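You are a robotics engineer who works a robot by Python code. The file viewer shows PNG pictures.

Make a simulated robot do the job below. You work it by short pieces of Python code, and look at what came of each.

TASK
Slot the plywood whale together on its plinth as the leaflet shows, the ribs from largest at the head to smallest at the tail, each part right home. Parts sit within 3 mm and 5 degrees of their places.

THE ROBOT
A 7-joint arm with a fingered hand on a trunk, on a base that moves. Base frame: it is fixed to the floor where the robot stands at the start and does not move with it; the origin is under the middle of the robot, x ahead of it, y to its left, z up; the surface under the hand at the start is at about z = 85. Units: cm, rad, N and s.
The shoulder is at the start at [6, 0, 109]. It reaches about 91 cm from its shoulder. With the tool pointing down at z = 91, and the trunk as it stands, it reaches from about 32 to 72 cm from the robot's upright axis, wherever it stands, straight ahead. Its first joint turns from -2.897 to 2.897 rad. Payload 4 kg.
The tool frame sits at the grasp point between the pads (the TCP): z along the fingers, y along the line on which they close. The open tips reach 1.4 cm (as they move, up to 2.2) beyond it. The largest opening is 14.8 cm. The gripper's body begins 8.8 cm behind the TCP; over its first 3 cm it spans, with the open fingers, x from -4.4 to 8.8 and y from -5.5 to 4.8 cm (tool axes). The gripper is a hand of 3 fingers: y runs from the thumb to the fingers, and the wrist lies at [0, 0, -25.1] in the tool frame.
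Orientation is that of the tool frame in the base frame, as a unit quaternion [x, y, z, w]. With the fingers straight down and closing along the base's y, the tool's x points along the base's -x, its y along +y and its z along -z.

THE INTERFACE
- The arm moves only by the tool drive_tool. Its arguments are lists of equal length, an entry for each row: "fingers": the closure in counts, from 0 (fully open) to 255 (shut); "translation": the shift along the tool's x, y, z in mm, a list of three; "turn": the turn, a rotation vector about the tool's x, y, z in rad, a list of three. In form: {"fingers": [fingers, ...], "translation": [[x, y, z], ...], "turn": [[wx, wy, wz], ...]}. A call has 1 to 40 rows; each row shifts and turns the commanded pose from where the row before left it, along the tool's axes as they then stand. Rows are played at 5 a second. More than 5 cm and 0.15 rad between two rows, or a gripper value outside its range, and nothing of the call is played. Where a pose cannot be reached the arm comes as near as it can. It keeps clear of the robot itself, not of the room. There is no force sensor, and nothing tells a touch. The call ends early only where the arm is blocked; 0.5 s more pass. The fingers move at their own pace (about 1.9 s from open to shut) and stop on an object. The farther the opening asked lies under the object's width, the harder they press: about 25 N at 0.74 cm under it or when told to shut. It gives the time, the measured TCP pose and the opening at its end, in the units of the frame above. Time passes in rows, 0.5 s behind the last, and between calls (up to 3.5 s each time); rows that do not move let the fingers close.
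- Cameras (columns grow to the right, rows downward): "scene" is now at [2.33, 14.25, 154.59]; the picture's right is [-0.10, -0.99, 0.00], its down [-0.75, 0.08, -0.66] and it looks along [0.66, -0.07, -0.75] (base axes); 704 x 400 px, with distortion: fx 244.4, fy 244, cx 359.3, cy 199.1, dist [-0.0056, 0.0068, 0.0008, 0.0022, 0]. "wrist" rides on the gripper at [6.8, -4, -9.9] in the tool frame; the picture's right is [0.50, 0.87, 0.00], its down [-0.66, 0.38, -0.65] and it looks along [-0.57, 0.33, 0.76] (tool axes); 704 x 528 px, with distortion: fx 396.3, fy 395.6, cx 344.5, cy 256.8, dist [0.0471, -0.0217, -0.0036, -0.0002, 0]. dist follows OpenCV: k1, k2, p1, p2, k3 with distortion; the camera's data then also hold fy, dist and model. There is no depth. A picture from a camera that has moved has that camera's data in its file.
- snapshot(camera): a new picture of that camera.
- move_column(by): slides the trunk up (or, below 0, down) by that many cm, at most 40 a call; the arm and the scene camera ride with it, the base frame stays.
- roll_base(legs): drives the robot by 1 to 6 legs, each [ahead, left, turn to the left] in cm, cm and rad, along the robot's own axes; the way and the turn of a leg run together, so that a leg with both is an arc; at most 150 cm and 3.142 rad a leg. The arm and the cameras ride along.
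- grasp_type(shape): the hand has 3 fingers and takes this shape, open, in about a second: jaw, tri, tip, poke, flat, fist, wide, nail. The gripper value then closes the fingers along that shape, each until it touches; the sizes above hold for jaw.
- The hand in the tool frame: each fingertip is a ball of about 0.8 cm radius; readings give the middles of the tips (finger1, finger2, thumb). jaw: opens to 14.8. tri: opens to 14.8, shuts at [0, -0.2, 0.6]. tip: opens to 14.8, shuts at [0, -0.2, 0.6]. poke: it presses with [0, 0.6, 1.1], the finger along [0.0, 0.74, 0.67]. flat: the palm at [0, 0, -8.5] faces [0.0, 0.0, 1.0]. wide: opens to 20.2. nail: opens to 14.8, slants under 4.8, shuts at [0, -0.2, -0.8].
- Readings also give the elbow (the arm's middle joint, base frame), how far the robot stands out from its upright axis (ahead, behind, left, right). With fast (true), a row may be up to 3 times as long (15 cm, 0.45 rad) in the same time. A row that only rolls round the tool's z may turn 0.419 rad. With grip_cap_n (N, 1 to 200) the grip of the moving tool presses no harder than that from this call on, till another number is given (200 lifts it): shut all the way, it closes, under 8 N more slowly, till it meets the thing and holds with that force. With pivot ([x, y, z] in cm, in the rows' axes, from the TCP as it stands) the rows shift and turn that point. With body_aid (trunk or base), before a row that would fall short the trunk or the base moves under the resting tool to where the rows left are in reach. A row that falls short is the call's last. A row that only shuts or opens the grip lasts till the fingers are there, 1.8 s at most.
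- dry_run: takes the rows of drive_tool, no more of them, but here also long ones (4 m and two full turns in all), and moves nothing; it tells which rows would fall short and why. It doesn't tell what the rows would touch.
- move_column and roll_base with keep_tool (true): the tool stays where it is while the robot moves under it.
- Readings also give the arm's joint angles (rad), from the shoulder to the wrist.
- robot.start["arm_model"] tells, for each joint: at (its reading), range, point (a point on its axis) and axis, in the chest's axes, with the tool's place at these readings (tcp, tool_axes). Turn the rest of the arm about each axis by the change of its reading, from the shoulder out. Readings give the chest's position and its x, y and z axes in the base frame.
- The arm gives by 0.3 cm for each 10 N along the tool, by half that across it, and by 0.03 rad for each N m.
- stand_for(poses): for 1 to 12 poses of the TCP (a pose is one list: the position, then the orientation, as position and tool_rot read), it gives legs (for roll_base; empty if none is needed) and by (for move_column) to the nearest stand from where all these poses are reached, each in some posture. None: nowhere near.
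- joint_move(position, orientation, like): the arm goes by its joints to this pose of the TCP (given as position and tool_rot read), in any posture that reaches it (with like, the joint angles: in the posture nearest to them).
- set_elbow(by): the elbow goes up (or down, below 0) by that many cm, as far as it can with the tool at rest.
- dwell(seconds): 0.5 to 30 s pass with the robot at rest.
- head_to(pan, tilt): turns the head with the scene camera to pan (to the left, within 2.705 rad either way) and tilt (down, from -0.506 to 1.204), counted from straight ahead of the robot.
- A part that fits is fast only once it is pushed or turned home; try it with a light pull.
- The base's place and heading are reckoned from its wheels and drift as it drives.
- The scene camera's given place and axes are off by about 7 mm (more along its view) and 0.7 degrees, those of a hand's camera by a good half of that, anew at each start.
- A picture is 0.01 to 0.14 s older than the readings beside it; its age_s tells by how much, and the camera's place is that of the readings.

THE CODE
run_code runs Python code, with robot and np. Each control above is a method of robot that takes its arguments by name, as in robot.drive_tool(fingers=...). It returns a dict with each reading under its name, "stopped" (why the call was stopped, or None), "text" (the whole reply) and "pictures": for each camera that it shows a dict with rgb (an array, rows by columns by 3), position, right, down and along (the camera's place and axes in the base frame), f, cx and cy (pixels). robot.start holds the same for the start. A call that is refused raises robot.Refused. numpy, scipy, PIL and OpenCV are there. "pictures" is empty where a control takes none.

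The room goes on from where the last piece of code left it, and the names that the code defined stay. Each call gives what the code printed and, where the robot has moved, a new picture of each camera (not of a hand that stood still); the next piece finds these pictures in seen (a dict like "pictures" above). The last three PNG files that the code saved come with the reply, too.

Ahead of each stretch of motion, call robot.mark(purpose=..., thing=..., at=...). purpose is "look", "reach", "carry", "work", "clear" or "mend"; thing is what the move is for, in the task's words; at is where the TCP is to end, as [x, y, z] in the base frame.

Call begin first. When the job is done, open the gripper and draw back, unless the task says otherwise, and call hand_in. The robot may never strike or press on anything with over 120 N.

Request:
begin()

```text
The code runs in /workdir/runs/start0.
t: 0.0
position: [37.63, -12.48, 110.55]
tool_rot: [0.001, 1.0, 0.0, 0.0]
opening: 14.75
shape: jaw
fingertips: [[7.05, 4.14, 0.59], [-7.06, 4.09, 0.58], [0.0, -8.28, 0.56]]
joint angles: [-0.475, -0.063, -0.813, 1.948, -0.049, 1.237, -1.894]
elbow: [7.46, -2.31, 142.74]
trunk travel left (down, up): [-52.5, 6.5]
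robot x, y, heading: [0.18, 0.13, -0.002]
stands out: [45.9, 28.5, 32.7, 26.1]
chest position: [-0.02, -0.05, 108.97]
chest axes: [[1.0, 0.0, 0.0], [0.0, 1.0, 0.0], [0.0, 0.0, 1.0]]
head pan, tilt: [-0.101, 0.846]
at 0 s; pictures: scene, wrist
```

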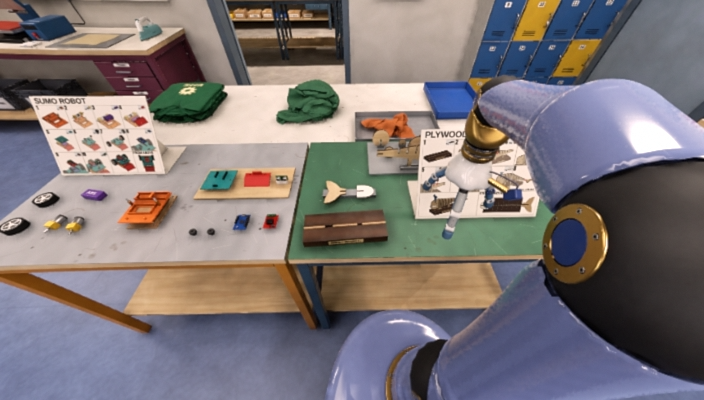

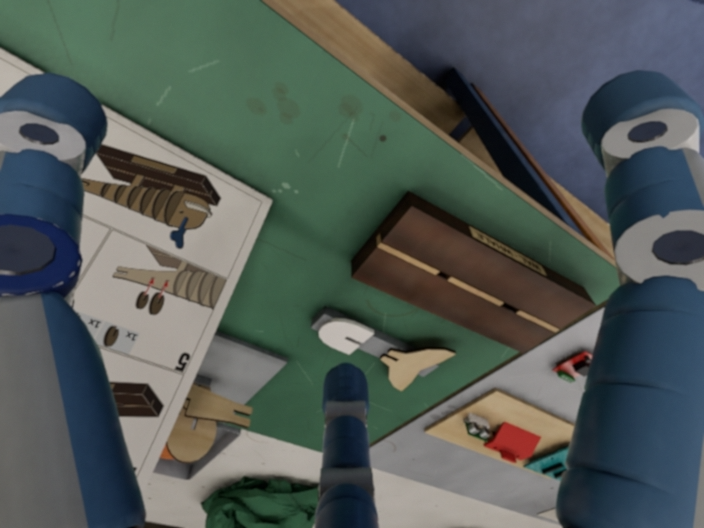

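```python
from PIL import Image
import cv2, json
print(robot.start.keys())
print(robot.start['arm_model'])
P=robot.start['pictures']
for k,v in P.items():
    print(k,{a:b for a,b in v.items() if a!='rgb'})
def crop(p,box,s,name):
    im=Image.fromarray(p['rgb']).crop(box)
    im=im.resize((int(im.width*s),int(im.height*s)),Image.BICUBIC); im.save(name)
crop(P['scene'],(290,100,560,270),5,'a.png')
crop(P['wrist'],(0,0,704,528),2,'b.png')
```

```text
dict_keys(['stopped', 'text', 't', 'position', 'tool_rot', 'opening', 'shape', 'fingertips', 'joint angles', 'elbow', 'trunk travel left (down, up)', 'robot x, y, heading', 'stands out', 'chest position', 'chest axes', 'head pan, tilt', 'pictures', 'arm_model'])
{'at': [-0.47421, -0.06283, -0.81402, 1.94866, -0.04817, 1.23674, -1.89386], 'range': [[-2.86234, 2.86234], [-1.46608, 2.05949], [-2.56563, 2.56563], [0.03491, 2.56563], [-2.86234, 2.86234], [-2.00713, 2.00713], [-3.00197, 3.00197]], 'point': [[6.0, 0.0, -16.17], [6.0, 0.0, 0.02], [5.44, -0.29, 10.1], [7.56, -2.19, 33.77], [17.91, -5.84, 33.82], [37.61, -12.43, 26.6], [37.61, -12.43, 19.6]], 'axis': [[0.0, 0.0, -1.0], [-0.4566, 0.8897, 0.0], [-0.0558, -0.0287, 0.998], [0.3321, 0.9421, 0.0456], [0.8958, -0.2998, -0.3281], [0.3175, 0.9483, 0.0001], [-0.0003, 0.0002, -1.0]], 'slides': [False, False, False, False, False, False, False], 'tcp': [37.6, -12.43, 1.54], 'tool_axes': [[-1.0, 0.0, 0.0003], [0.0, 1.0, 0.0002], [-0.0003, 0.0002, -1.0]]}
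scene {'position': array([  2.33,  14.25, 154.59]), 'right': array([-0.1014, -0.9948,  0.    ]), 'down': array([-0.7455,  0.076 , -0.6622]), 'along': array([ 0.6587, -0.0672, -0.7494]), 'f': 244.4, 'cx': 359.3, 'cy': 199.1, 'fy': 244.0, 'dist': array([-0.0056,  0.0068,  0.0008,  0.0022,  0.    ]), 'model': 'radial', 'age_s': 0.033}
wrist {'position': array([ 30.59, -16.32, 120.39]), 'right': array([-5.002e-01,  8.659e-01,  1.000e-04]), 'down': array([0.6547, 0.3781, 0.6544]), 'along': array([ 0.5666,  0.3273, -0.7561]), 'f': 396.3, 'cx': 344.5, 'cy': 256.8, 'fy': 395.6, 'dist': array([ 0.0471, -0.0217, -0.0036, -0.0002,  0.    ]), 'model': 'radial', 'age_s': 0.04}
at 0 s; pictures: a.png, b.png
```

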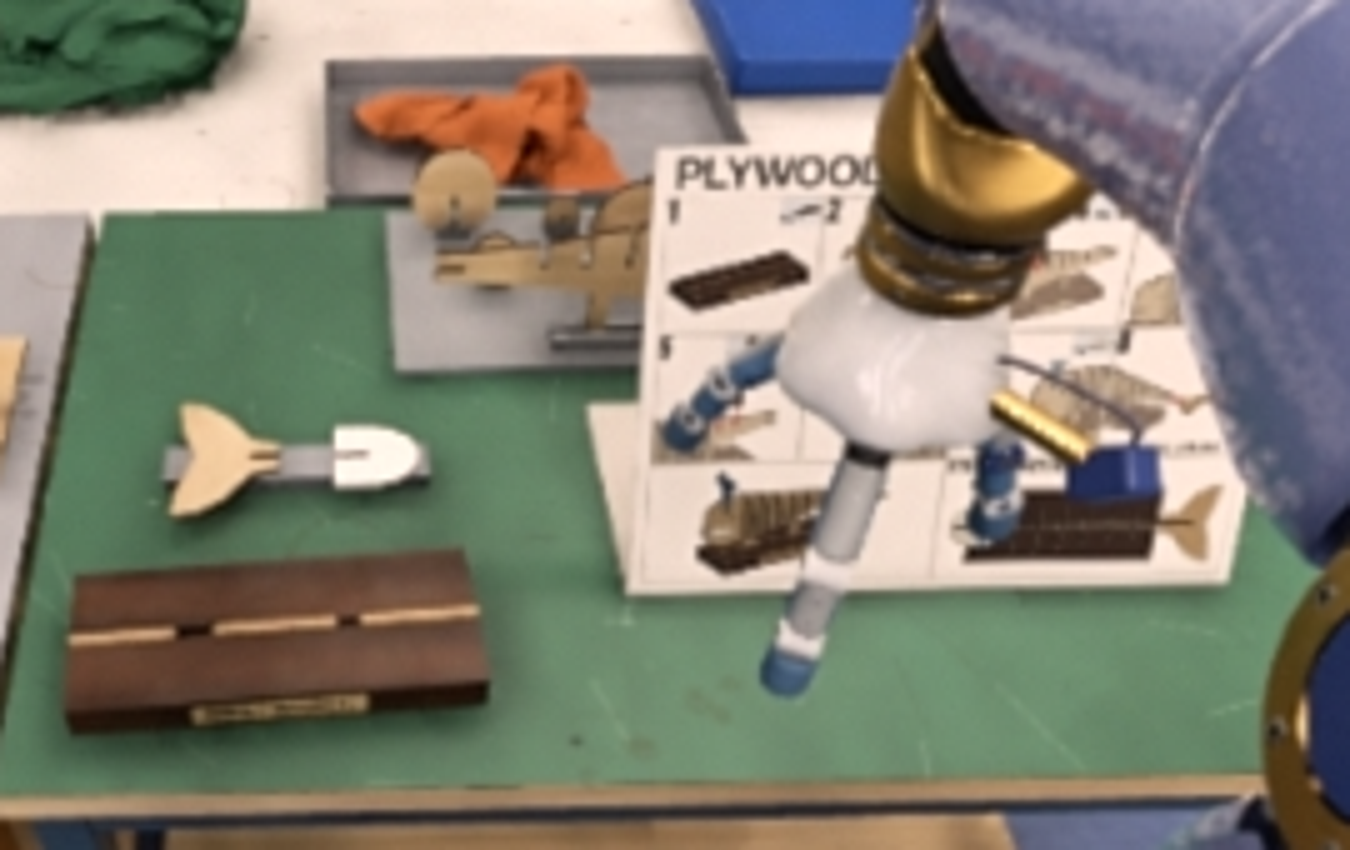

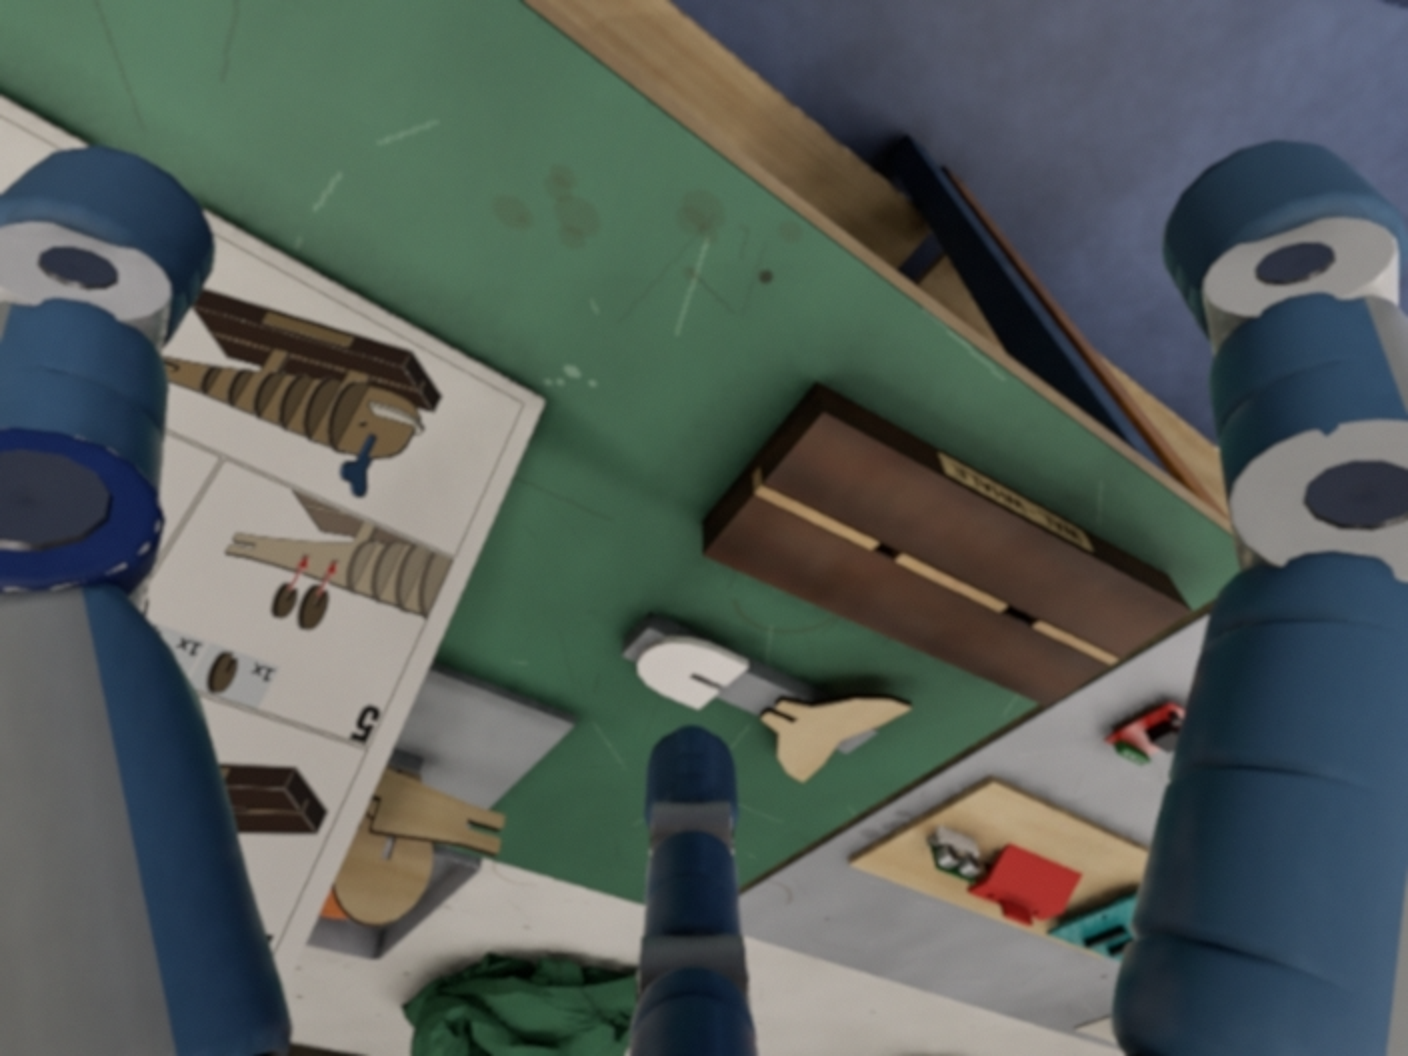

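```python
from scipy.spatial.transform import Rotation as R
np.set_printoptions(precision=3,suppress=True,linewidth=150)
def Kd(p):
    return np.array([[p['f'],0,p['cx']],[0,p['fy'],p['cy']],[0,0,1.]]),np.array(p['dist'],float)
def Rc(p): return np.array([p['right'],p['down'],p['along']],float)
def ray(p,uv):
    K,d=Kd(p)
    n=cv2.undistortPoints(np.array(uv,float).reshape(-1,1,2),K,d).reshape(-1,2)
    v=np.c_[n,np.ones(len(n))]@Rc(p)
    return v/np.linalg.norm(v,axis=1)[:,None]
def onz(p,uv,z):
    v=ray(p,uv); o=np.array(p['position'],float)
    return o+v*((z-o[2])/v[:,2])[:,None]
def proj(p,X):
    K,d=Kd(p); X=np.array(X,float).reshape(-1,3)
    c=(X-p['position'])@Rc(p).T
    return cv2.projectPoints(c,np.zeros(3),np.zeros(3),K,d)[0].reshape(-1,2)
def tri(obs):
    A=np.zeros((3,3));b=np.zeros(3)
    for p,uv in obs:
        v=ray(p,uv)[0];M=np.eye(3)-np.outer(v,v);A+=M;b+=M@p['position']
    X=np.linalg.solve(A,b)
    return X,[np.round(proj(p,X)[0]-uv,1) for p,uv in obs]
S0,W0=P['scene'],P['wrist']
def s5(u,v): return (290+(u+.5)/5-.5,100+(v+.5)/5-.5)
def w2(u,v): return ((u+.5)/2-.5,(v+.5)/2-.5)
for n,a,b in [('plinth far right',(464,549),(705,553)),('plinth near right',(489,680),(824,412)),('slotR',(348,620),(886,550)),('slotL',(195,630),(1020,615)),('leaf bl',(627,594),(545,402)),('tray nl',(395,372),(577,720)),('tail end',(437,268),(503,830)),('fluke far',(183,405),(803,780)),('fluke near',(170,517),(911,704)),('jaw slot',(367,454),(692,677)),('rib',(455,190),(383,877))]:
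    print(n,*tri([(S0,s5(*a)),(W0,w2(*b))]))
print(onz(S0,[s5(*x) for x in [(627,594),(1228,583),(587,405),(105,212),(0,797),(1260,778),(385,210)]],85))
```

```text
plinth far right [57.118  0.359 86.721] [array([-0.1, -1.8]), array([ 2.3, -5.3])]
plinth near right [46.059  0.631 86.393] [array([-0.5, -1.7]), array([ 1.7, -5.7])]
slotR [51.796  9.335 86.601] [array([-0.3, -1.9]), array([ 2.1, -5.3])]
slotL [51.832 19.767 86.89 ] [array([-0.2, -2. ]), array([ 2.1, -5.1])]
leaf bl [ 54.37  -11.353  83.439] [array([-0.4, -1.9]), array([ 2. , -6.2])]
tray nl [78.995  2.27  84.286] [array([ 0.4, -1.9]), array([ 3.2, -4.7])]
tail end [81.112 -1.225 93.172] [array([ 0.6, -1.5]), array([ 3.4, -4.1])]
fluke far [75.    20.206 86.036] [array([ 0.3, -2. ]), array([ 2.5, -4.8])]
fluke near [63.443 21.459 85.575] [array([ 0. , -2.1]), array([ 2.3, -5. ])]
jaw slot [68.071  6.013 86.012] [array([ 0.2, -2.1]), array([ 3. , -5.4])]
rib [94.963 -5.384 91.385] [array([ 1.3, -2.3]), array([ 6.4, -5.9])]
[[ 52.392 -10.715  85.   ]
 [ 49.063 -53.57   85.   ]
 [ 71.547 -12.317  85.   ]
 [102.335  27.574  85.   ]
 [ 40.819  32.25   85.   ]
 [ 34.218 -46.657  85.   ]
 [ 99.869   0.792  85.   ]]
at 0 s; pictures: none, as the robot has not moved
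```

```python
import time
def onplane(p,uv,p0,n):
    v=ray(p,uv); o=np.array(p['position'],float); n=np.array(n,float)
    return o+v*(((np.array(p0)-o)@n)/(v@n))[:,None]
for y in (-11,-12,-13): print(onplane(S0,[s5(658,149)],[0,y,0],[0,1,0]))
print(onplane(W0,[w2(270,1020)],[0,-12,0],[0,1,0]))
CAMP=np.array([6.8,-4,-9.9])
Rt0=R.from_quat(robot.start['tool_rot']).as_matrix()
print('cam in tool',Rt0.T@(W0['position']-robot.start['position']),'\n',Rc(W0)@Rt0)
RCT=Rc(W0)@Rt0
DOWN=np.array([[-1,0,0],[0,1,0],[0,0,-1.]])
def Rz(a): return R.from_euler('z',a,degrees=True).as_matrix()
def Ry(a): return R.from_euler('y',a,degrees=True).as_matrix()
def Rx(a): return R.from_euler('x',a,degrees=True).as_matrix()
class St: pass
st=St(); st.p=np.array(robot.start['position'],float); st.R=Rt0.copy(); st.f=0; st.last=robot.start
LOG=[]
def fakecam(p,Rm):
    c=dict(W0); c['position']=p+Rm@CAMP; A=RCT@Rm.T; c['right'],c['down'],c['along']=A; return c
def rows_for(way,p0=None,R0=None,f0=None,ease=True):
    # way: list of (pos,R,fingers,step_cm[,step_rad]); straight pieces
    p=st.p.copy() if p0 is None else np.array(p0,float); Rm=st.R.copy() if R0 is None else R0.copy(); f=st.f if f0 is None else f0
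    T=[];W=[];F=[]
    for w in way:
        p1=np.array(w[0],float);R1=Rm if w[1] is None else w[1];f1=f if w[2] is None else w[2];s=w[3];sr=w[4] if len(w)>4 else 0.12
        rv=R.from_matrix(Rm.T@R1).as_rotvec()
        n=max(1,int(np.ceil(max(np.linalg.norm(p1-p)/s,np.linalg.norm(rv)/sr)-1e-6)))
        dp=(p1-p)/n; dR=R.from_rotvec(rv/n).as_matrix()
        for i in range(n):
            T.append((Rm.T@dp*10).tolist());W.append((rv/n).tolist());F.append(int(round(f+(f1-f)*(i+1)/n)))
            Rm=Rm@dR
        p=p1;f=f1;Rm=np.array(R1)
    return dict(fingers=F,translation=T,turn=W),p,Rm,f
def show(r):
    Rm=R.from_quat(r['tool_rot']).as_matrix()
    print('t',r['t'],'stopped',r['stopped'],'pos',r['position'],'err',np.array(r['position'])-st.p,'roterr deg',np.degrees(R.from_matrix(Rm@st.R.T).as_rotvec()),'open',r['opening'])
    print('  q',r['joint angles'],'elbow',r['elbow'],'base',r['robot x, y, heading'],'chest',r['chest position'],'tips',r['fingertips'])
def go(way,**kw):
    rows,p,Rm,f=rows_for(way)
    n=len(rows['fingers'])
    assert n<=40,n
    r=robot.drive_tool(**rows,**kw)
    st.p,st.R,st.f=p,Rm,f; st.last=r; LOG.append(r); show(r)
    if r['stopped']: print(r['text'])
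    return r
def dry(way,**kw):
    rows,p,Rm,f=rows_for(way,**kw)
    r=robot.dry_run(**rows); print(len(rows['fingers']),'rows:',r['text']); return r
# candidate look pose
Rl=Rz(-8)@Ry(-24)@Rz(-30)@DOWN
pl=np.array([37,-29.5,114.])
c=fakecam(pl,Rl); print(c['position'],c['along'])
print(proj(c,[[52.4,-10.7,85],[49,-53.6,85],[62,-12,111],[59,-54,111]]))
dry([(pl,Rl,None,4)])
```

```text
[[ 65.062 -11.    113.058]]
[[ 67.546 -12.    111.414]]
[[ 70.031 -13.    109.769]]
[[ 76.964 -12.    107.546]]
cam in tool [ 7.032 -3.854 -9.84 ] 
 [[ 0.502  0.865 -0.   ]
 [-0.654  0.379 -0.654]
 [-0.566  0.328  0.756]]
[ 25.867 -28.    119.835] [ 0.897 -0.125 -0.425]
[[576.604  17.755]
 [112.121  43.086]
 [589.267 329.952]
 [112.438 337.444]]
7 rows: every row is in reach
fingertips at the last pose, as now bent (base frame): [[34.5, -21.9, 111.7], [44.7, -30.5, 116.7], [32.6, -36.0, 111.7]]
at 0 s; pictures: scene, wrist
```

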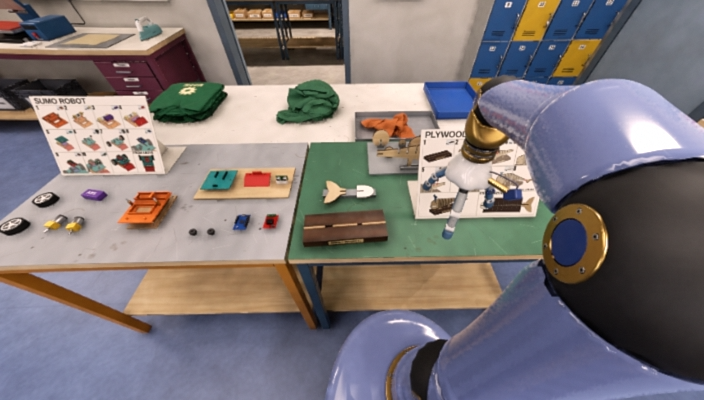

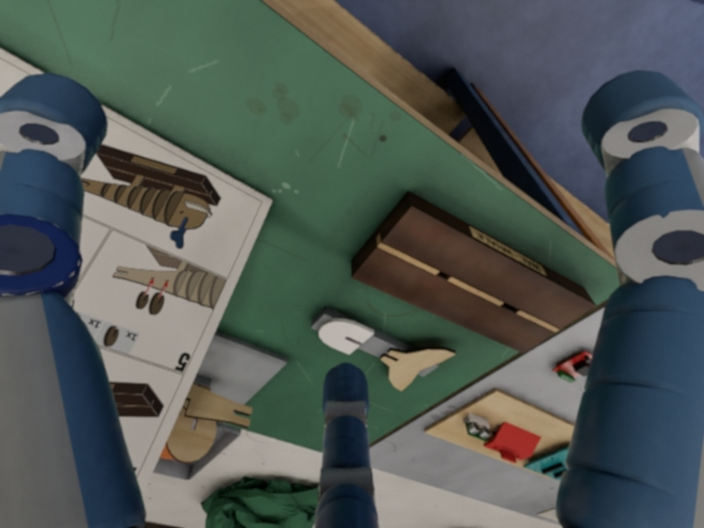

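```python
Rl=Rz(-6)@Ry(-22)@Rz(-30)@DOWN
pl=np.array([38.5,-30.5,113.5])
c=fakecam(pl,Rl)
print(proj(c,[[53.4,-11,84.5],[50,-53.6,84.5],[67.5,-12,111.5],[64,-55,111.5]]))
robot.mark(purpose='look',thing='leaflet',at=pl.tolist())
r=go([(pl,Rl,None,3.5)])
W1=r['pictures']['wrist'];S1=r['pictures']['scene']
im=Image.fromarray(W1['rgb']).rotate(180).crop((90,140,630,528)); im.resize((im.width*3,im.height*3),Image.LANCZOS).save('a.png')
```

```text
[[573.109  33.393]
 [113.254  43.095]
 [573.582 363.072]
 [117.237 364.878]]
t 1.9 stopped None pos [38.67, -30.3, 113.6] err [0.17 0.2  0.1 ] roterr deg [ 0.241 -0.01   0.211] open 14.75
  q [-0.119, 0.113, -1.098, 1.799, 0.449, 1.075, -2.086] elbow [11.91, -2.79, 142.28] base [0.18, 0.13, -0.002] chest [-0.04, -0.04, 108.97] tips [[7.05, 4.14, 0.59], [-7.06, 4.09, 0.58], [0.0, -8.28, 0.56]]
Traceback (most recent call last):
  File "code4", line 8, in <module>
    W1=r['pictures']['wrist'];S1=r['pictures']['scene']
       ~~~~~~~~~~~~~^^^^^^^^^
KeyError: 'wrist'
at 2 s; pictures: scene, wrist
```

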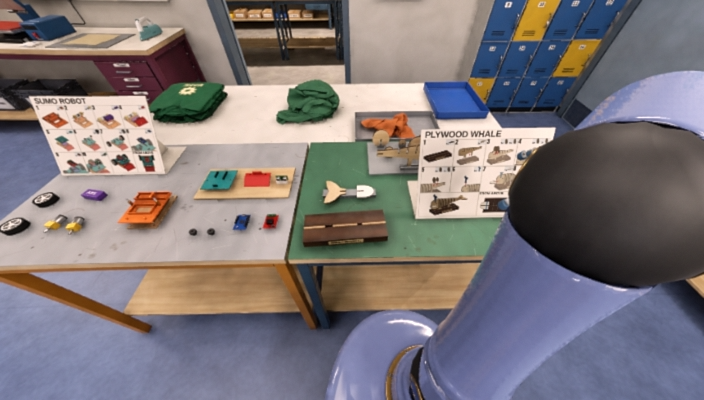

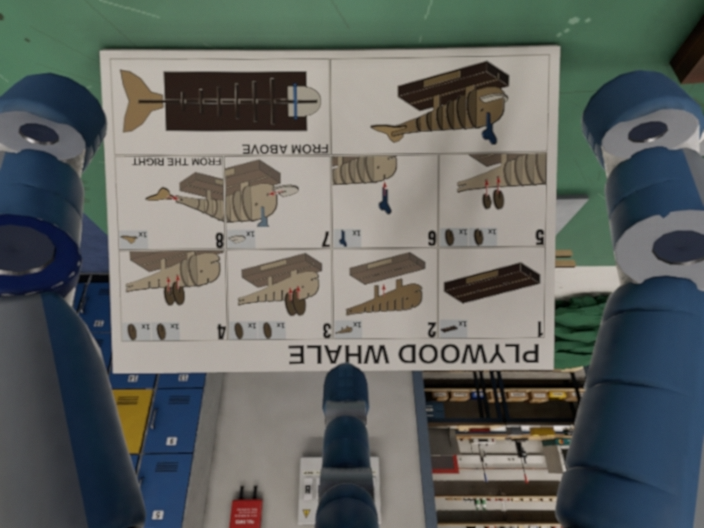

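```python
W1=seen['wrist'];S1=seen['scene']
def avg(cam,n=6):
    ps=[robot.snapshot(camera=cam)['pictures'][cam] for i in range(n)]
    p=dict(ps[0]); p['rgb']=np.mean([q['rgb'].astype(float) for q in ps],0).round().astype(np.uint8); return p
W1=avg('wrist')
im=Image.fromarray(W1['rgb']).rotate(180)
def sharp(im,s):
    a=np.array(im.resize((int(im.width*s),int(im.height*s)),Image.LANCZOS)).astype(float)
    b=cv2.GaussianBlur(a,(0,0),s*1.0); return Image.fromarray(np.clip((a+1.0*(a-b))*1.25,0,255).astype(np.uint8))
sharp(im.crop((150,180,380,380)),6).save('a.png')
sharp(im.crop((365,180,595,380)),6).save('b.png')
sharp(im.crop((145,365,605,480)),4).save('c.png')
```

```text
at 2 s; pictures: a.png, b.png, c.png
```

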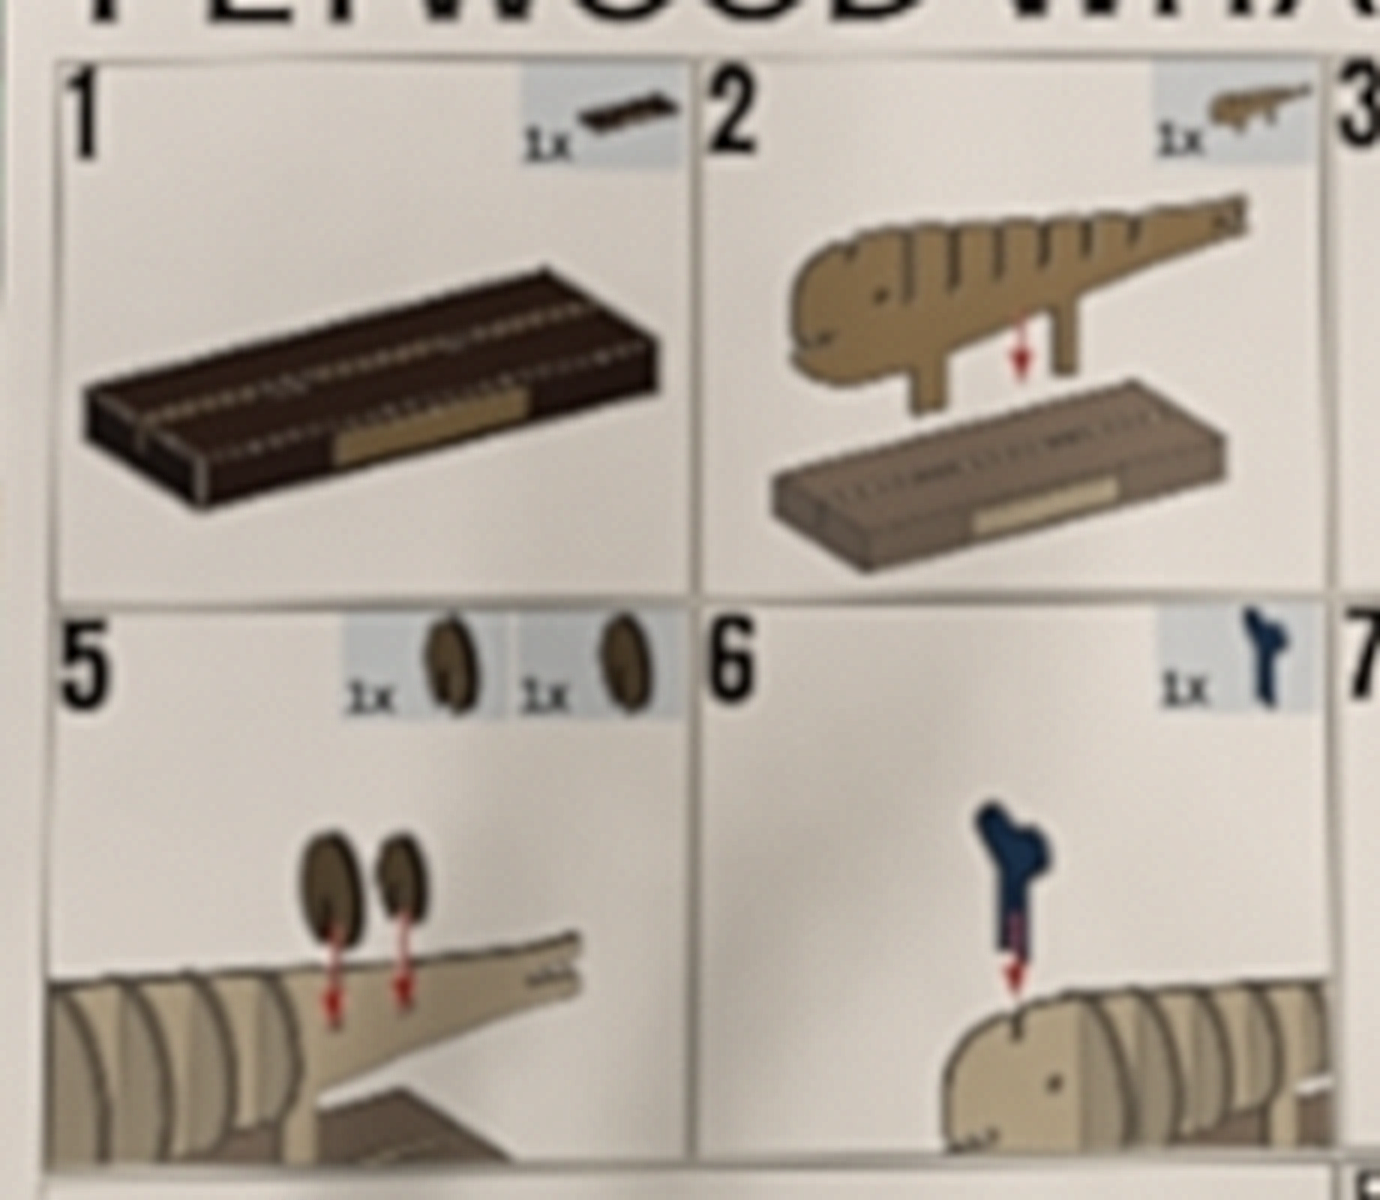

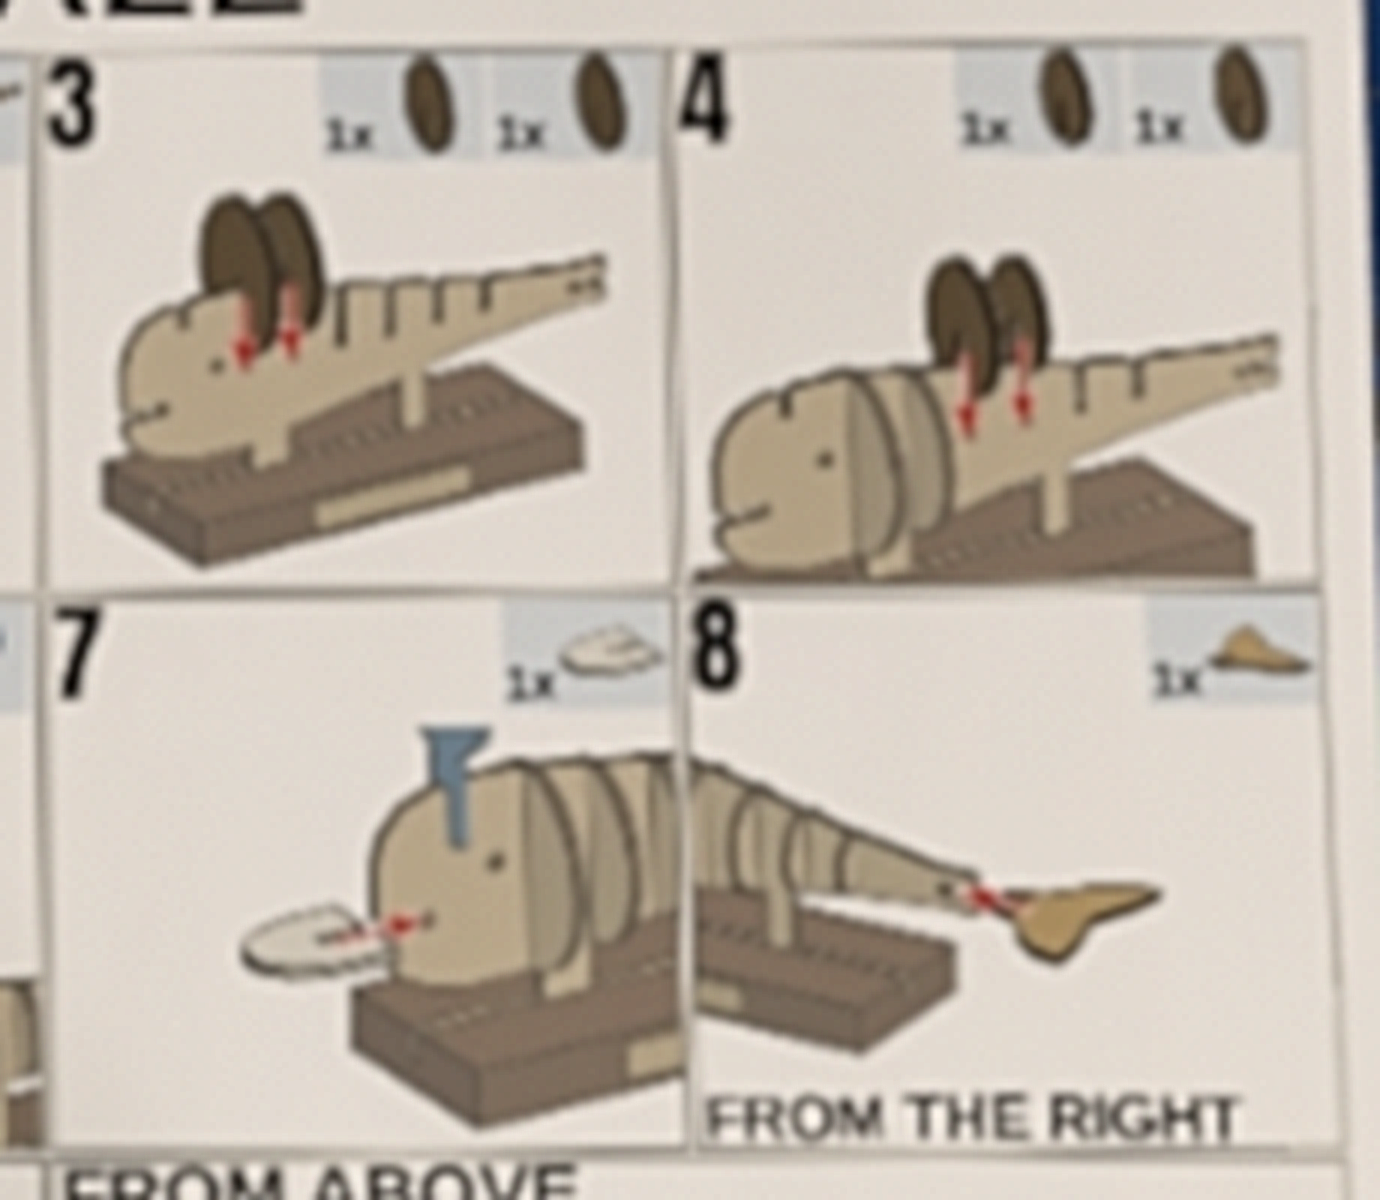

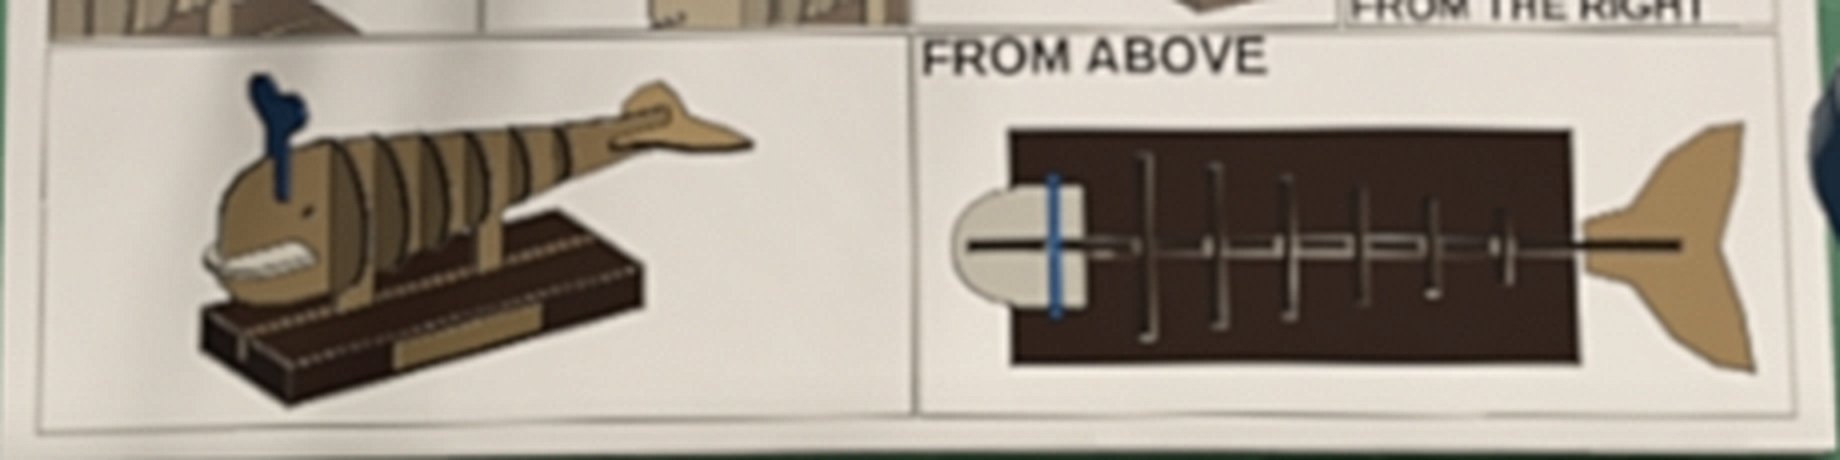

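```python
print(r['text'])
S1=avg('scene')
crop(S1,(270,100,570,340),5,'a.png')
for n,a,b in [('bl',(415,218.5),(559.5,45)),('tl',(421.2,129.5),(554,369.5)),('tr',(555,128),(113.5,372.5))]:
    print(n,*tri([(S1,a),(W1,b)]))
print(onz(S1,[(322,328),(312,328)],0))
for z in (10,15,20,25,30): print(z,onz(S1,[(327,312),(440,308),(330,266),(490,263)],z)[:,:2].ravel())
```

```text
t: 1.9
position: [38.67, -30.3, 113.6]
tool_rot: [0.302, 0.934, 0.042, 0.186]
opening: 14.75
shape: jaw
fingertips: [[7.05, 4.14, 0.59], [-7.06, 4.09, 0.58], [0.0, -8.28, 0.56]]
joint angles: [-0.119, 0.113, -1.098, 1.799, 0.449, 1.075, -2.086]
elbow: [11.91, -2.79, 142.28]
joints allow a turn about the tool's z of: [5.585, -0.873]
trunk travel left (down, up): [-52.5, 6.5]
robot x, y, heading: [0.18, 0.13, -0.002]
stands out: [47.6, 28.5, 32.7, 38.3]
chest position: [-0.04, -0.04, 108.97]
chest axes: [[1.0, 0.0, 0.0002], [0.0, 1.0, -0.0001], [-0.0002, 0.0001, 1.0]]
head pan, tilt: [-0.101, 0.846]
bl [ 53.995 -11.246  84.022] [array([-0.1, -2.1]), array([ 1.7, -9.3])]
tl [ 68.622 -12.669 111.395] [array([ 1.1, -2. ]), array([ 3.1, -6.4])]
tr [ 63.151 -53.714 112.161] [array([ 1.6, -0.4]), array([ 4.7, -2.4])]
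[[41.757 31.915  0.   ]
 [42.329 37.655  0.   ]]
10 [ 47.137  27.958  42.928 -35.701  74.794  25.621  66.616 -76.328]
15 [ 45.586  27.484  41.523 -33.973  72.287  25.228  64.393 -73.196]
20 [ 44.036  27.01   40.118 -32.245  69.78   24.836  62.169 -70.063]
25 [ 42.486  26.537  38.713 -30.518  67.274  24.443  59.945 -66.931]
30 [ 40.935  26.063  37.309 -28.79   64.767  24.05   57.721 -63.799]
at 2 s; pictures: a.png
```

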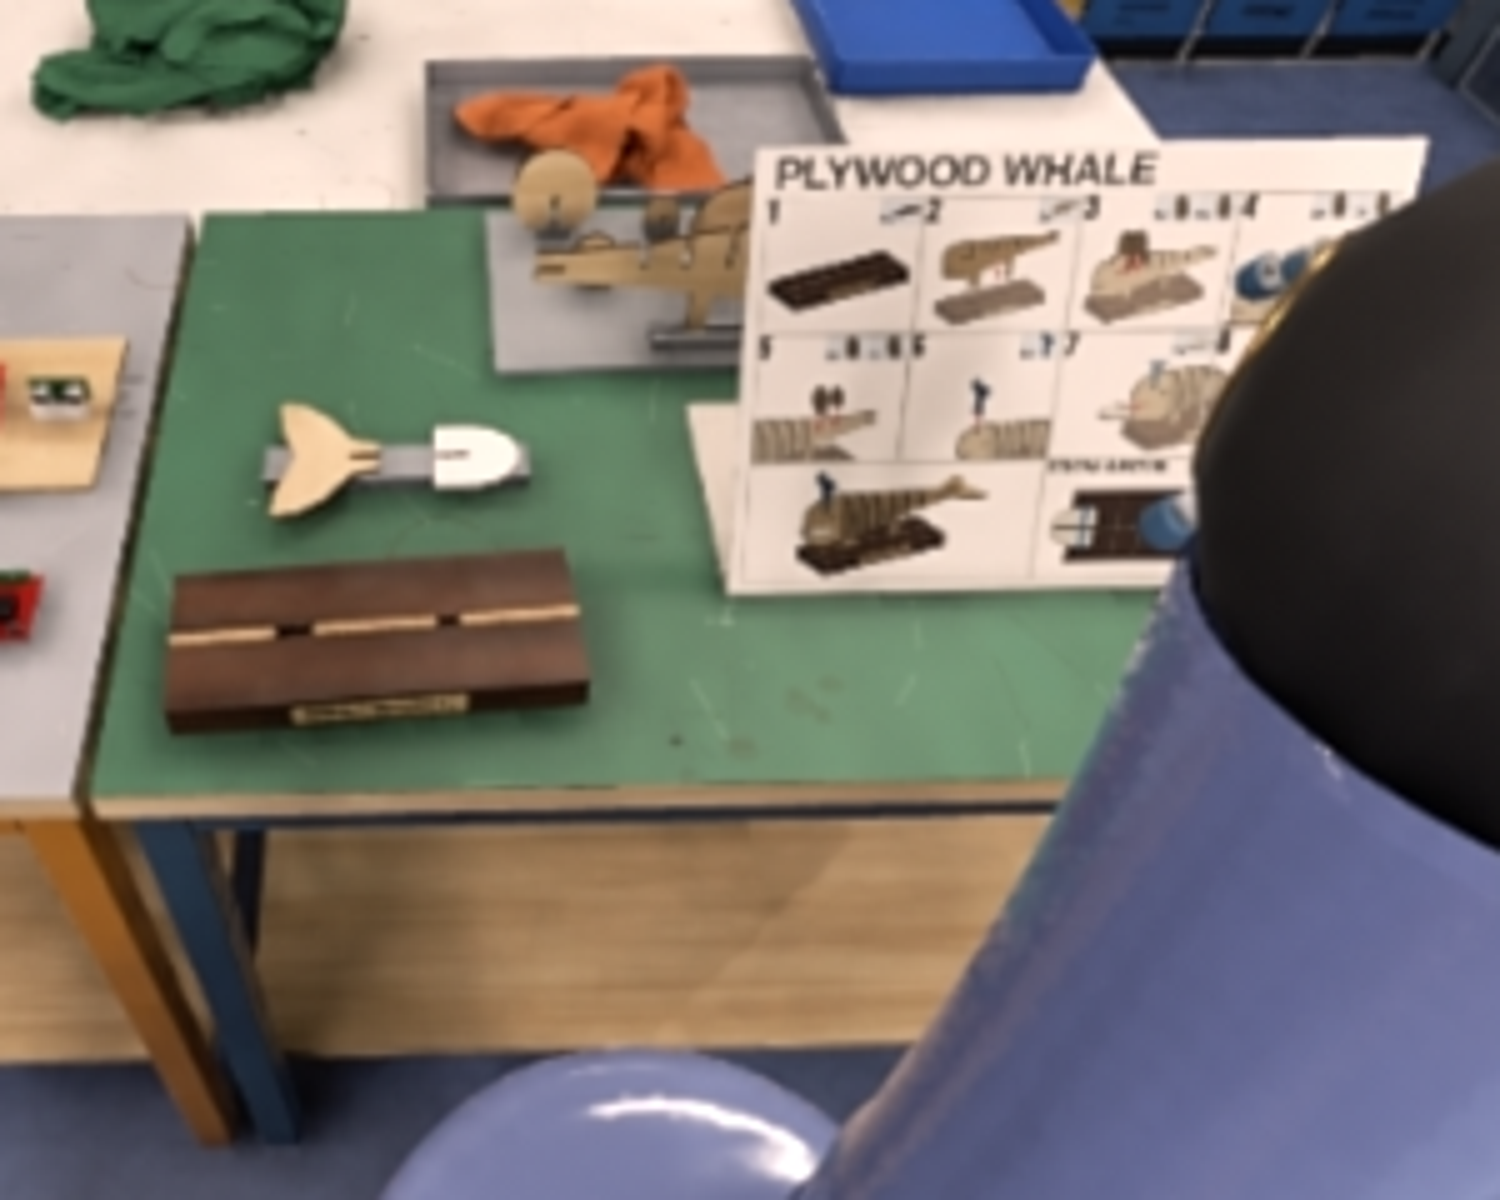

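```python
def pose(p,Rm): return list(map(float,p))+R.from_matrix(Rm).as_quat().tolist()
for x,y,z in [(81,-18,99),(88,-8,92),(95,-5,94),(95,-20,94)]:
    try:
        r=robot.stand_for(poses=[pose([x,y,z],Rz(-95)@DOWN)]); print((x,y,z),r['text'])
    except Exception as e: print(e)
```

```text
(81, -18, 99) legs: [[15.0, -15.0, 0.0]]
by: 0.0
(88, -8, 92) legs: None
by: None
(95, -5, 94) legs: None
by: None
(95, -20, 94) legs: None
by: None
at 2 s; pictures: scene, wrist
```

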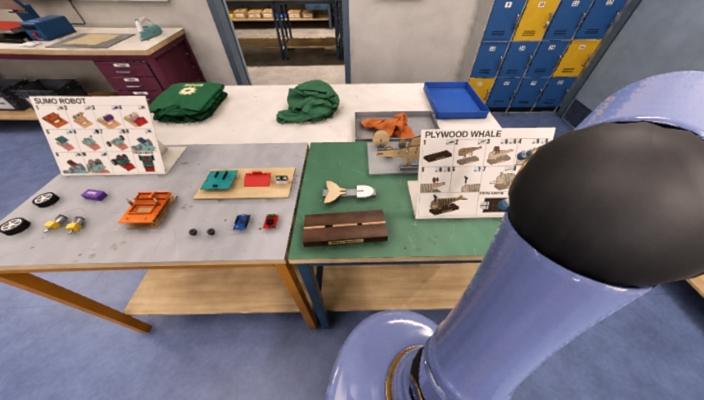

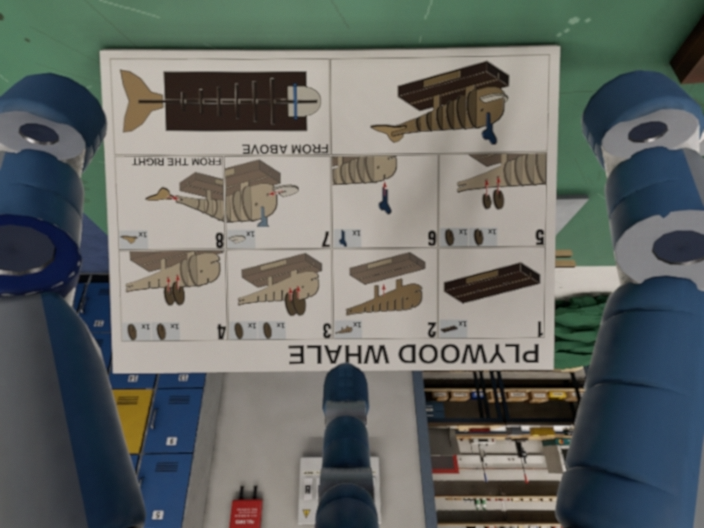

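```python
for x,y,z in [(-110,0,94),(0,-115,94),(84,-15,96),(86,-15,96),(88,-15,96),(90,-15,96),(84,0,96),(84,15,96),(84,30,96),(95,-40,94),(95,-60,94)]:
    try:
        r=robot.stand_for(poses=[pose([x,y,z],Rz(-95)@DOWN)]); print((x,y,z),r['text'].replace('\n',' '))
    except Exception as e: print(e)
```

```text
(-110, 0, 94) legs: [[-90.0, -37.5, 0.0]] by: 0.0
(0, -115, 94) legs: [[0.0, -67.5, 0.0]] by: 0.0
(84, -15, 96) legs: None by: None
(86, -15, 96) legs: None by: None
(88, -15, 96) legs: None by: None
(90, -15, 96) legs: None by: None
(84, 0, 96) legs: None by: None
(84, 15, 96) legs: None by: None
(84, 30, 96) legs: None by: None
(95, -40, 94) legs: None by: None
(95, -60, 94) legs: [[67.5, -105.0, 0.0]] by: 0.0
at 2 s; pictures: scene, wrist
```

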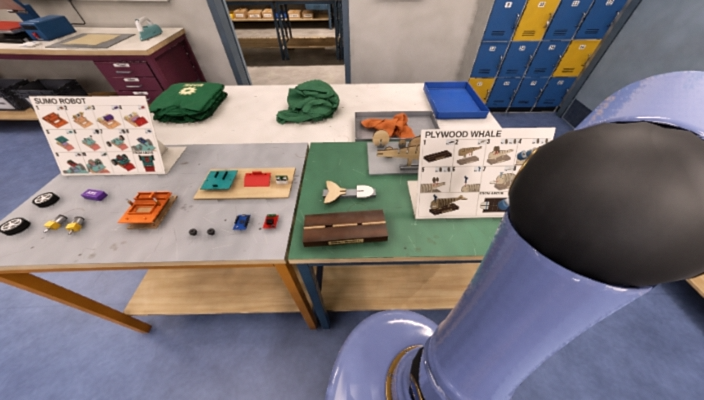

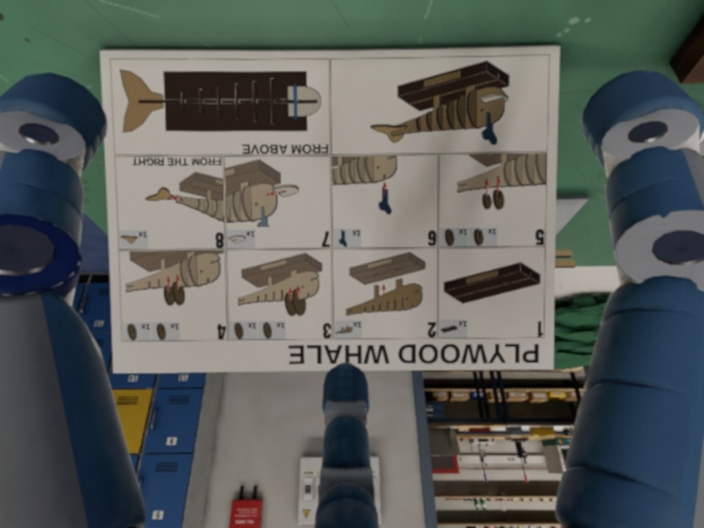

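```python
robot.mark(purpose='reach',thing='spine',at=[53.5,-40.5,120])
r=robot.move_column(by=6.4); print(r['text'])
r=robot.roll_base(legs=[[14.5,-10,0]]); print(r['text'])
```

```text
t: 3.2
position: [38.65, -30.31, 119.93]
tool_rot: [0.303, 0.934, 0.042, 0.187]
opening: 14.75
shape: jaw
fingertips: [[7.05, 4.14, 0.59], [-7.06, 4.09, 0.58], [0.0, -8.28, 0.56]]
joint angles: [-0.145, 0.117, -1.127, 1.799, 0.454, 1.077, -2.087]
elbow: [11.71, -2.41, 148.41]
trunk travel left (down, up): [-58.9, 0.1]
robot x, y, heading: [0.18, 0.13, -0.002]
stands out: [47.6, 28.5, 32.7, 38.3]
chest position: [-0.03, -0.1, 115.22]
chest axes: [[1.0, 0.0, 0.0], [0.0, 1.0, 0.0], [0.0, 0.0, 1.0]]
head pan, tilt: [-0.101, 0.846]
t: 5.0
position: [52.98, -40.33, 119.98]
tool_rot: [0.303, 0.934, 0.042, 0.187]
opening: 14.75
shape: jaw
fingertips: [[7.05, 4.14, 0.59], [-7.06, 4.09, 0.58], [0.0, -8.28, 0.56]]
joint angles: [-0.145, 0.115, -1.127, 1.798, 0.452, 1.079, -2.086]
elbow: [26.09, -12.56, 148.55]
trunk travel left (down, up): [-58.7, 0.3]
robot x, y, heading: [14.53, -10.33, 0.002]
stands out: [47.5, 33.3, 32.8, 38.2]
chest position: [14.38, -10.12, 115.3]
chest axes: [[1.0, -0.0006, 0.0005], [0.0006, 1.0, -0.0005], [-0.0005, 0.0005, 1.0]]
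head pan, tilt: [-0.101, 0.846]
at 5 s; pictures: scene, wrist
```

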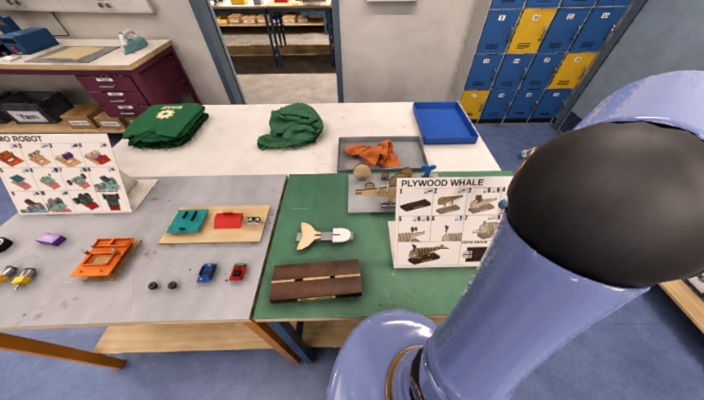

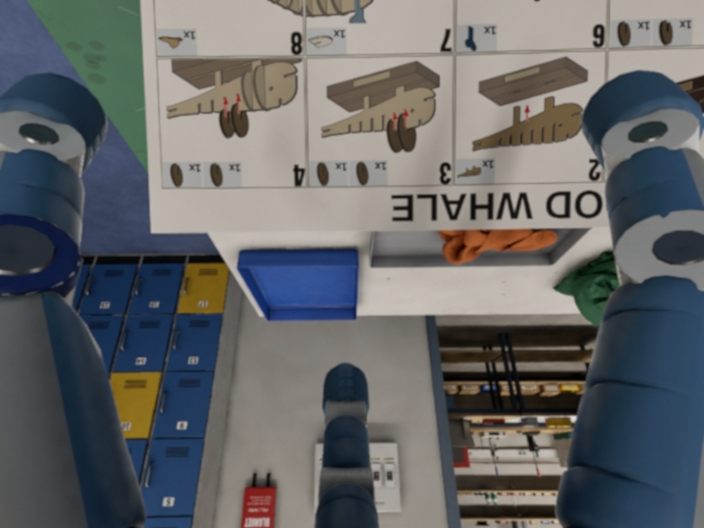

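```python
def sync(r=None):
    r=st.last if r is None else r
    st.p=np.array(r['position'],float); st.R=R.from_quat(r['tool_rot']).as_matrix(); st.last=r
sync(r)
W2=avg('wrist');S2=avg('scene')
print(tri([(W1,(113.5,372.5)),(W2,(151,233))]))
crop(S2,(330,135,450,225),10,'a.png')
pts=[[79,2,85],[100,1,85],[77,-33,85],[98,-35,85],[81,-18,99],[95,-5,94]]
for yaw,pl in [(-50,(71,-11,121)),(-65,(72,-7,121)),(-75,(73,-4,121))]:
    Rl=Rz(yaw)@DOWN; c=fakecam(np.array(pl),Rl); print(yaw,c['position'],proj(c,pts).round().tolist())
    dry([(pl,Rl,None,4)])
```

```text
(array([ 64.383, -54.96 , 112.11 ]), [array([ 0., -0.]), array([-0.1,  0. ])])
-50 [ 63.565  -8.362 130.9  ] [[489.0, 47.0], [498.0, 209.0], [190.0, 140.0], [259.0, 265.0], [311.0, 192.0], [463.0, 234.0]]
9 rows: every row is in reach
fingertips at the last pose, as now bent (base frame): [[69.6, -3.0, 120.3], [78.7, -13.9, 120.3], [64.8, -16.3, 120.3]]
-65 [ 65.501  -2.528 130.9  ] [[459.0, 19.0], [519.0, 178.0], [204.0, 182.0], [295.0, 282.0], [305.0, 209.0], [477.0, 214.0]]
10 rows: every row is in reach
fingertips at the last pose, as now bent (base frame): [[72.7, 1.1, 120.3], [78.8, -11.8, 120.3], [64.6, -10.5, 120.3]]
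-75 [ 67.376   1.533 130.9  ] [[431.0, 13.0], [526.0, 158.0], [217.0, 210.0], [319.0, 292.0], [302.0, 225.0], [480.0, 203.0]]
11 rows: every row is in reach
fingertips at the last pose, as now bent (base frame): [[75.2, 3.9, 120.3], [78.9, -9.9, 120.3], [65.1, -6.2, 120.3]]
at 5 s; pictures: scene, wrist, a.png
```

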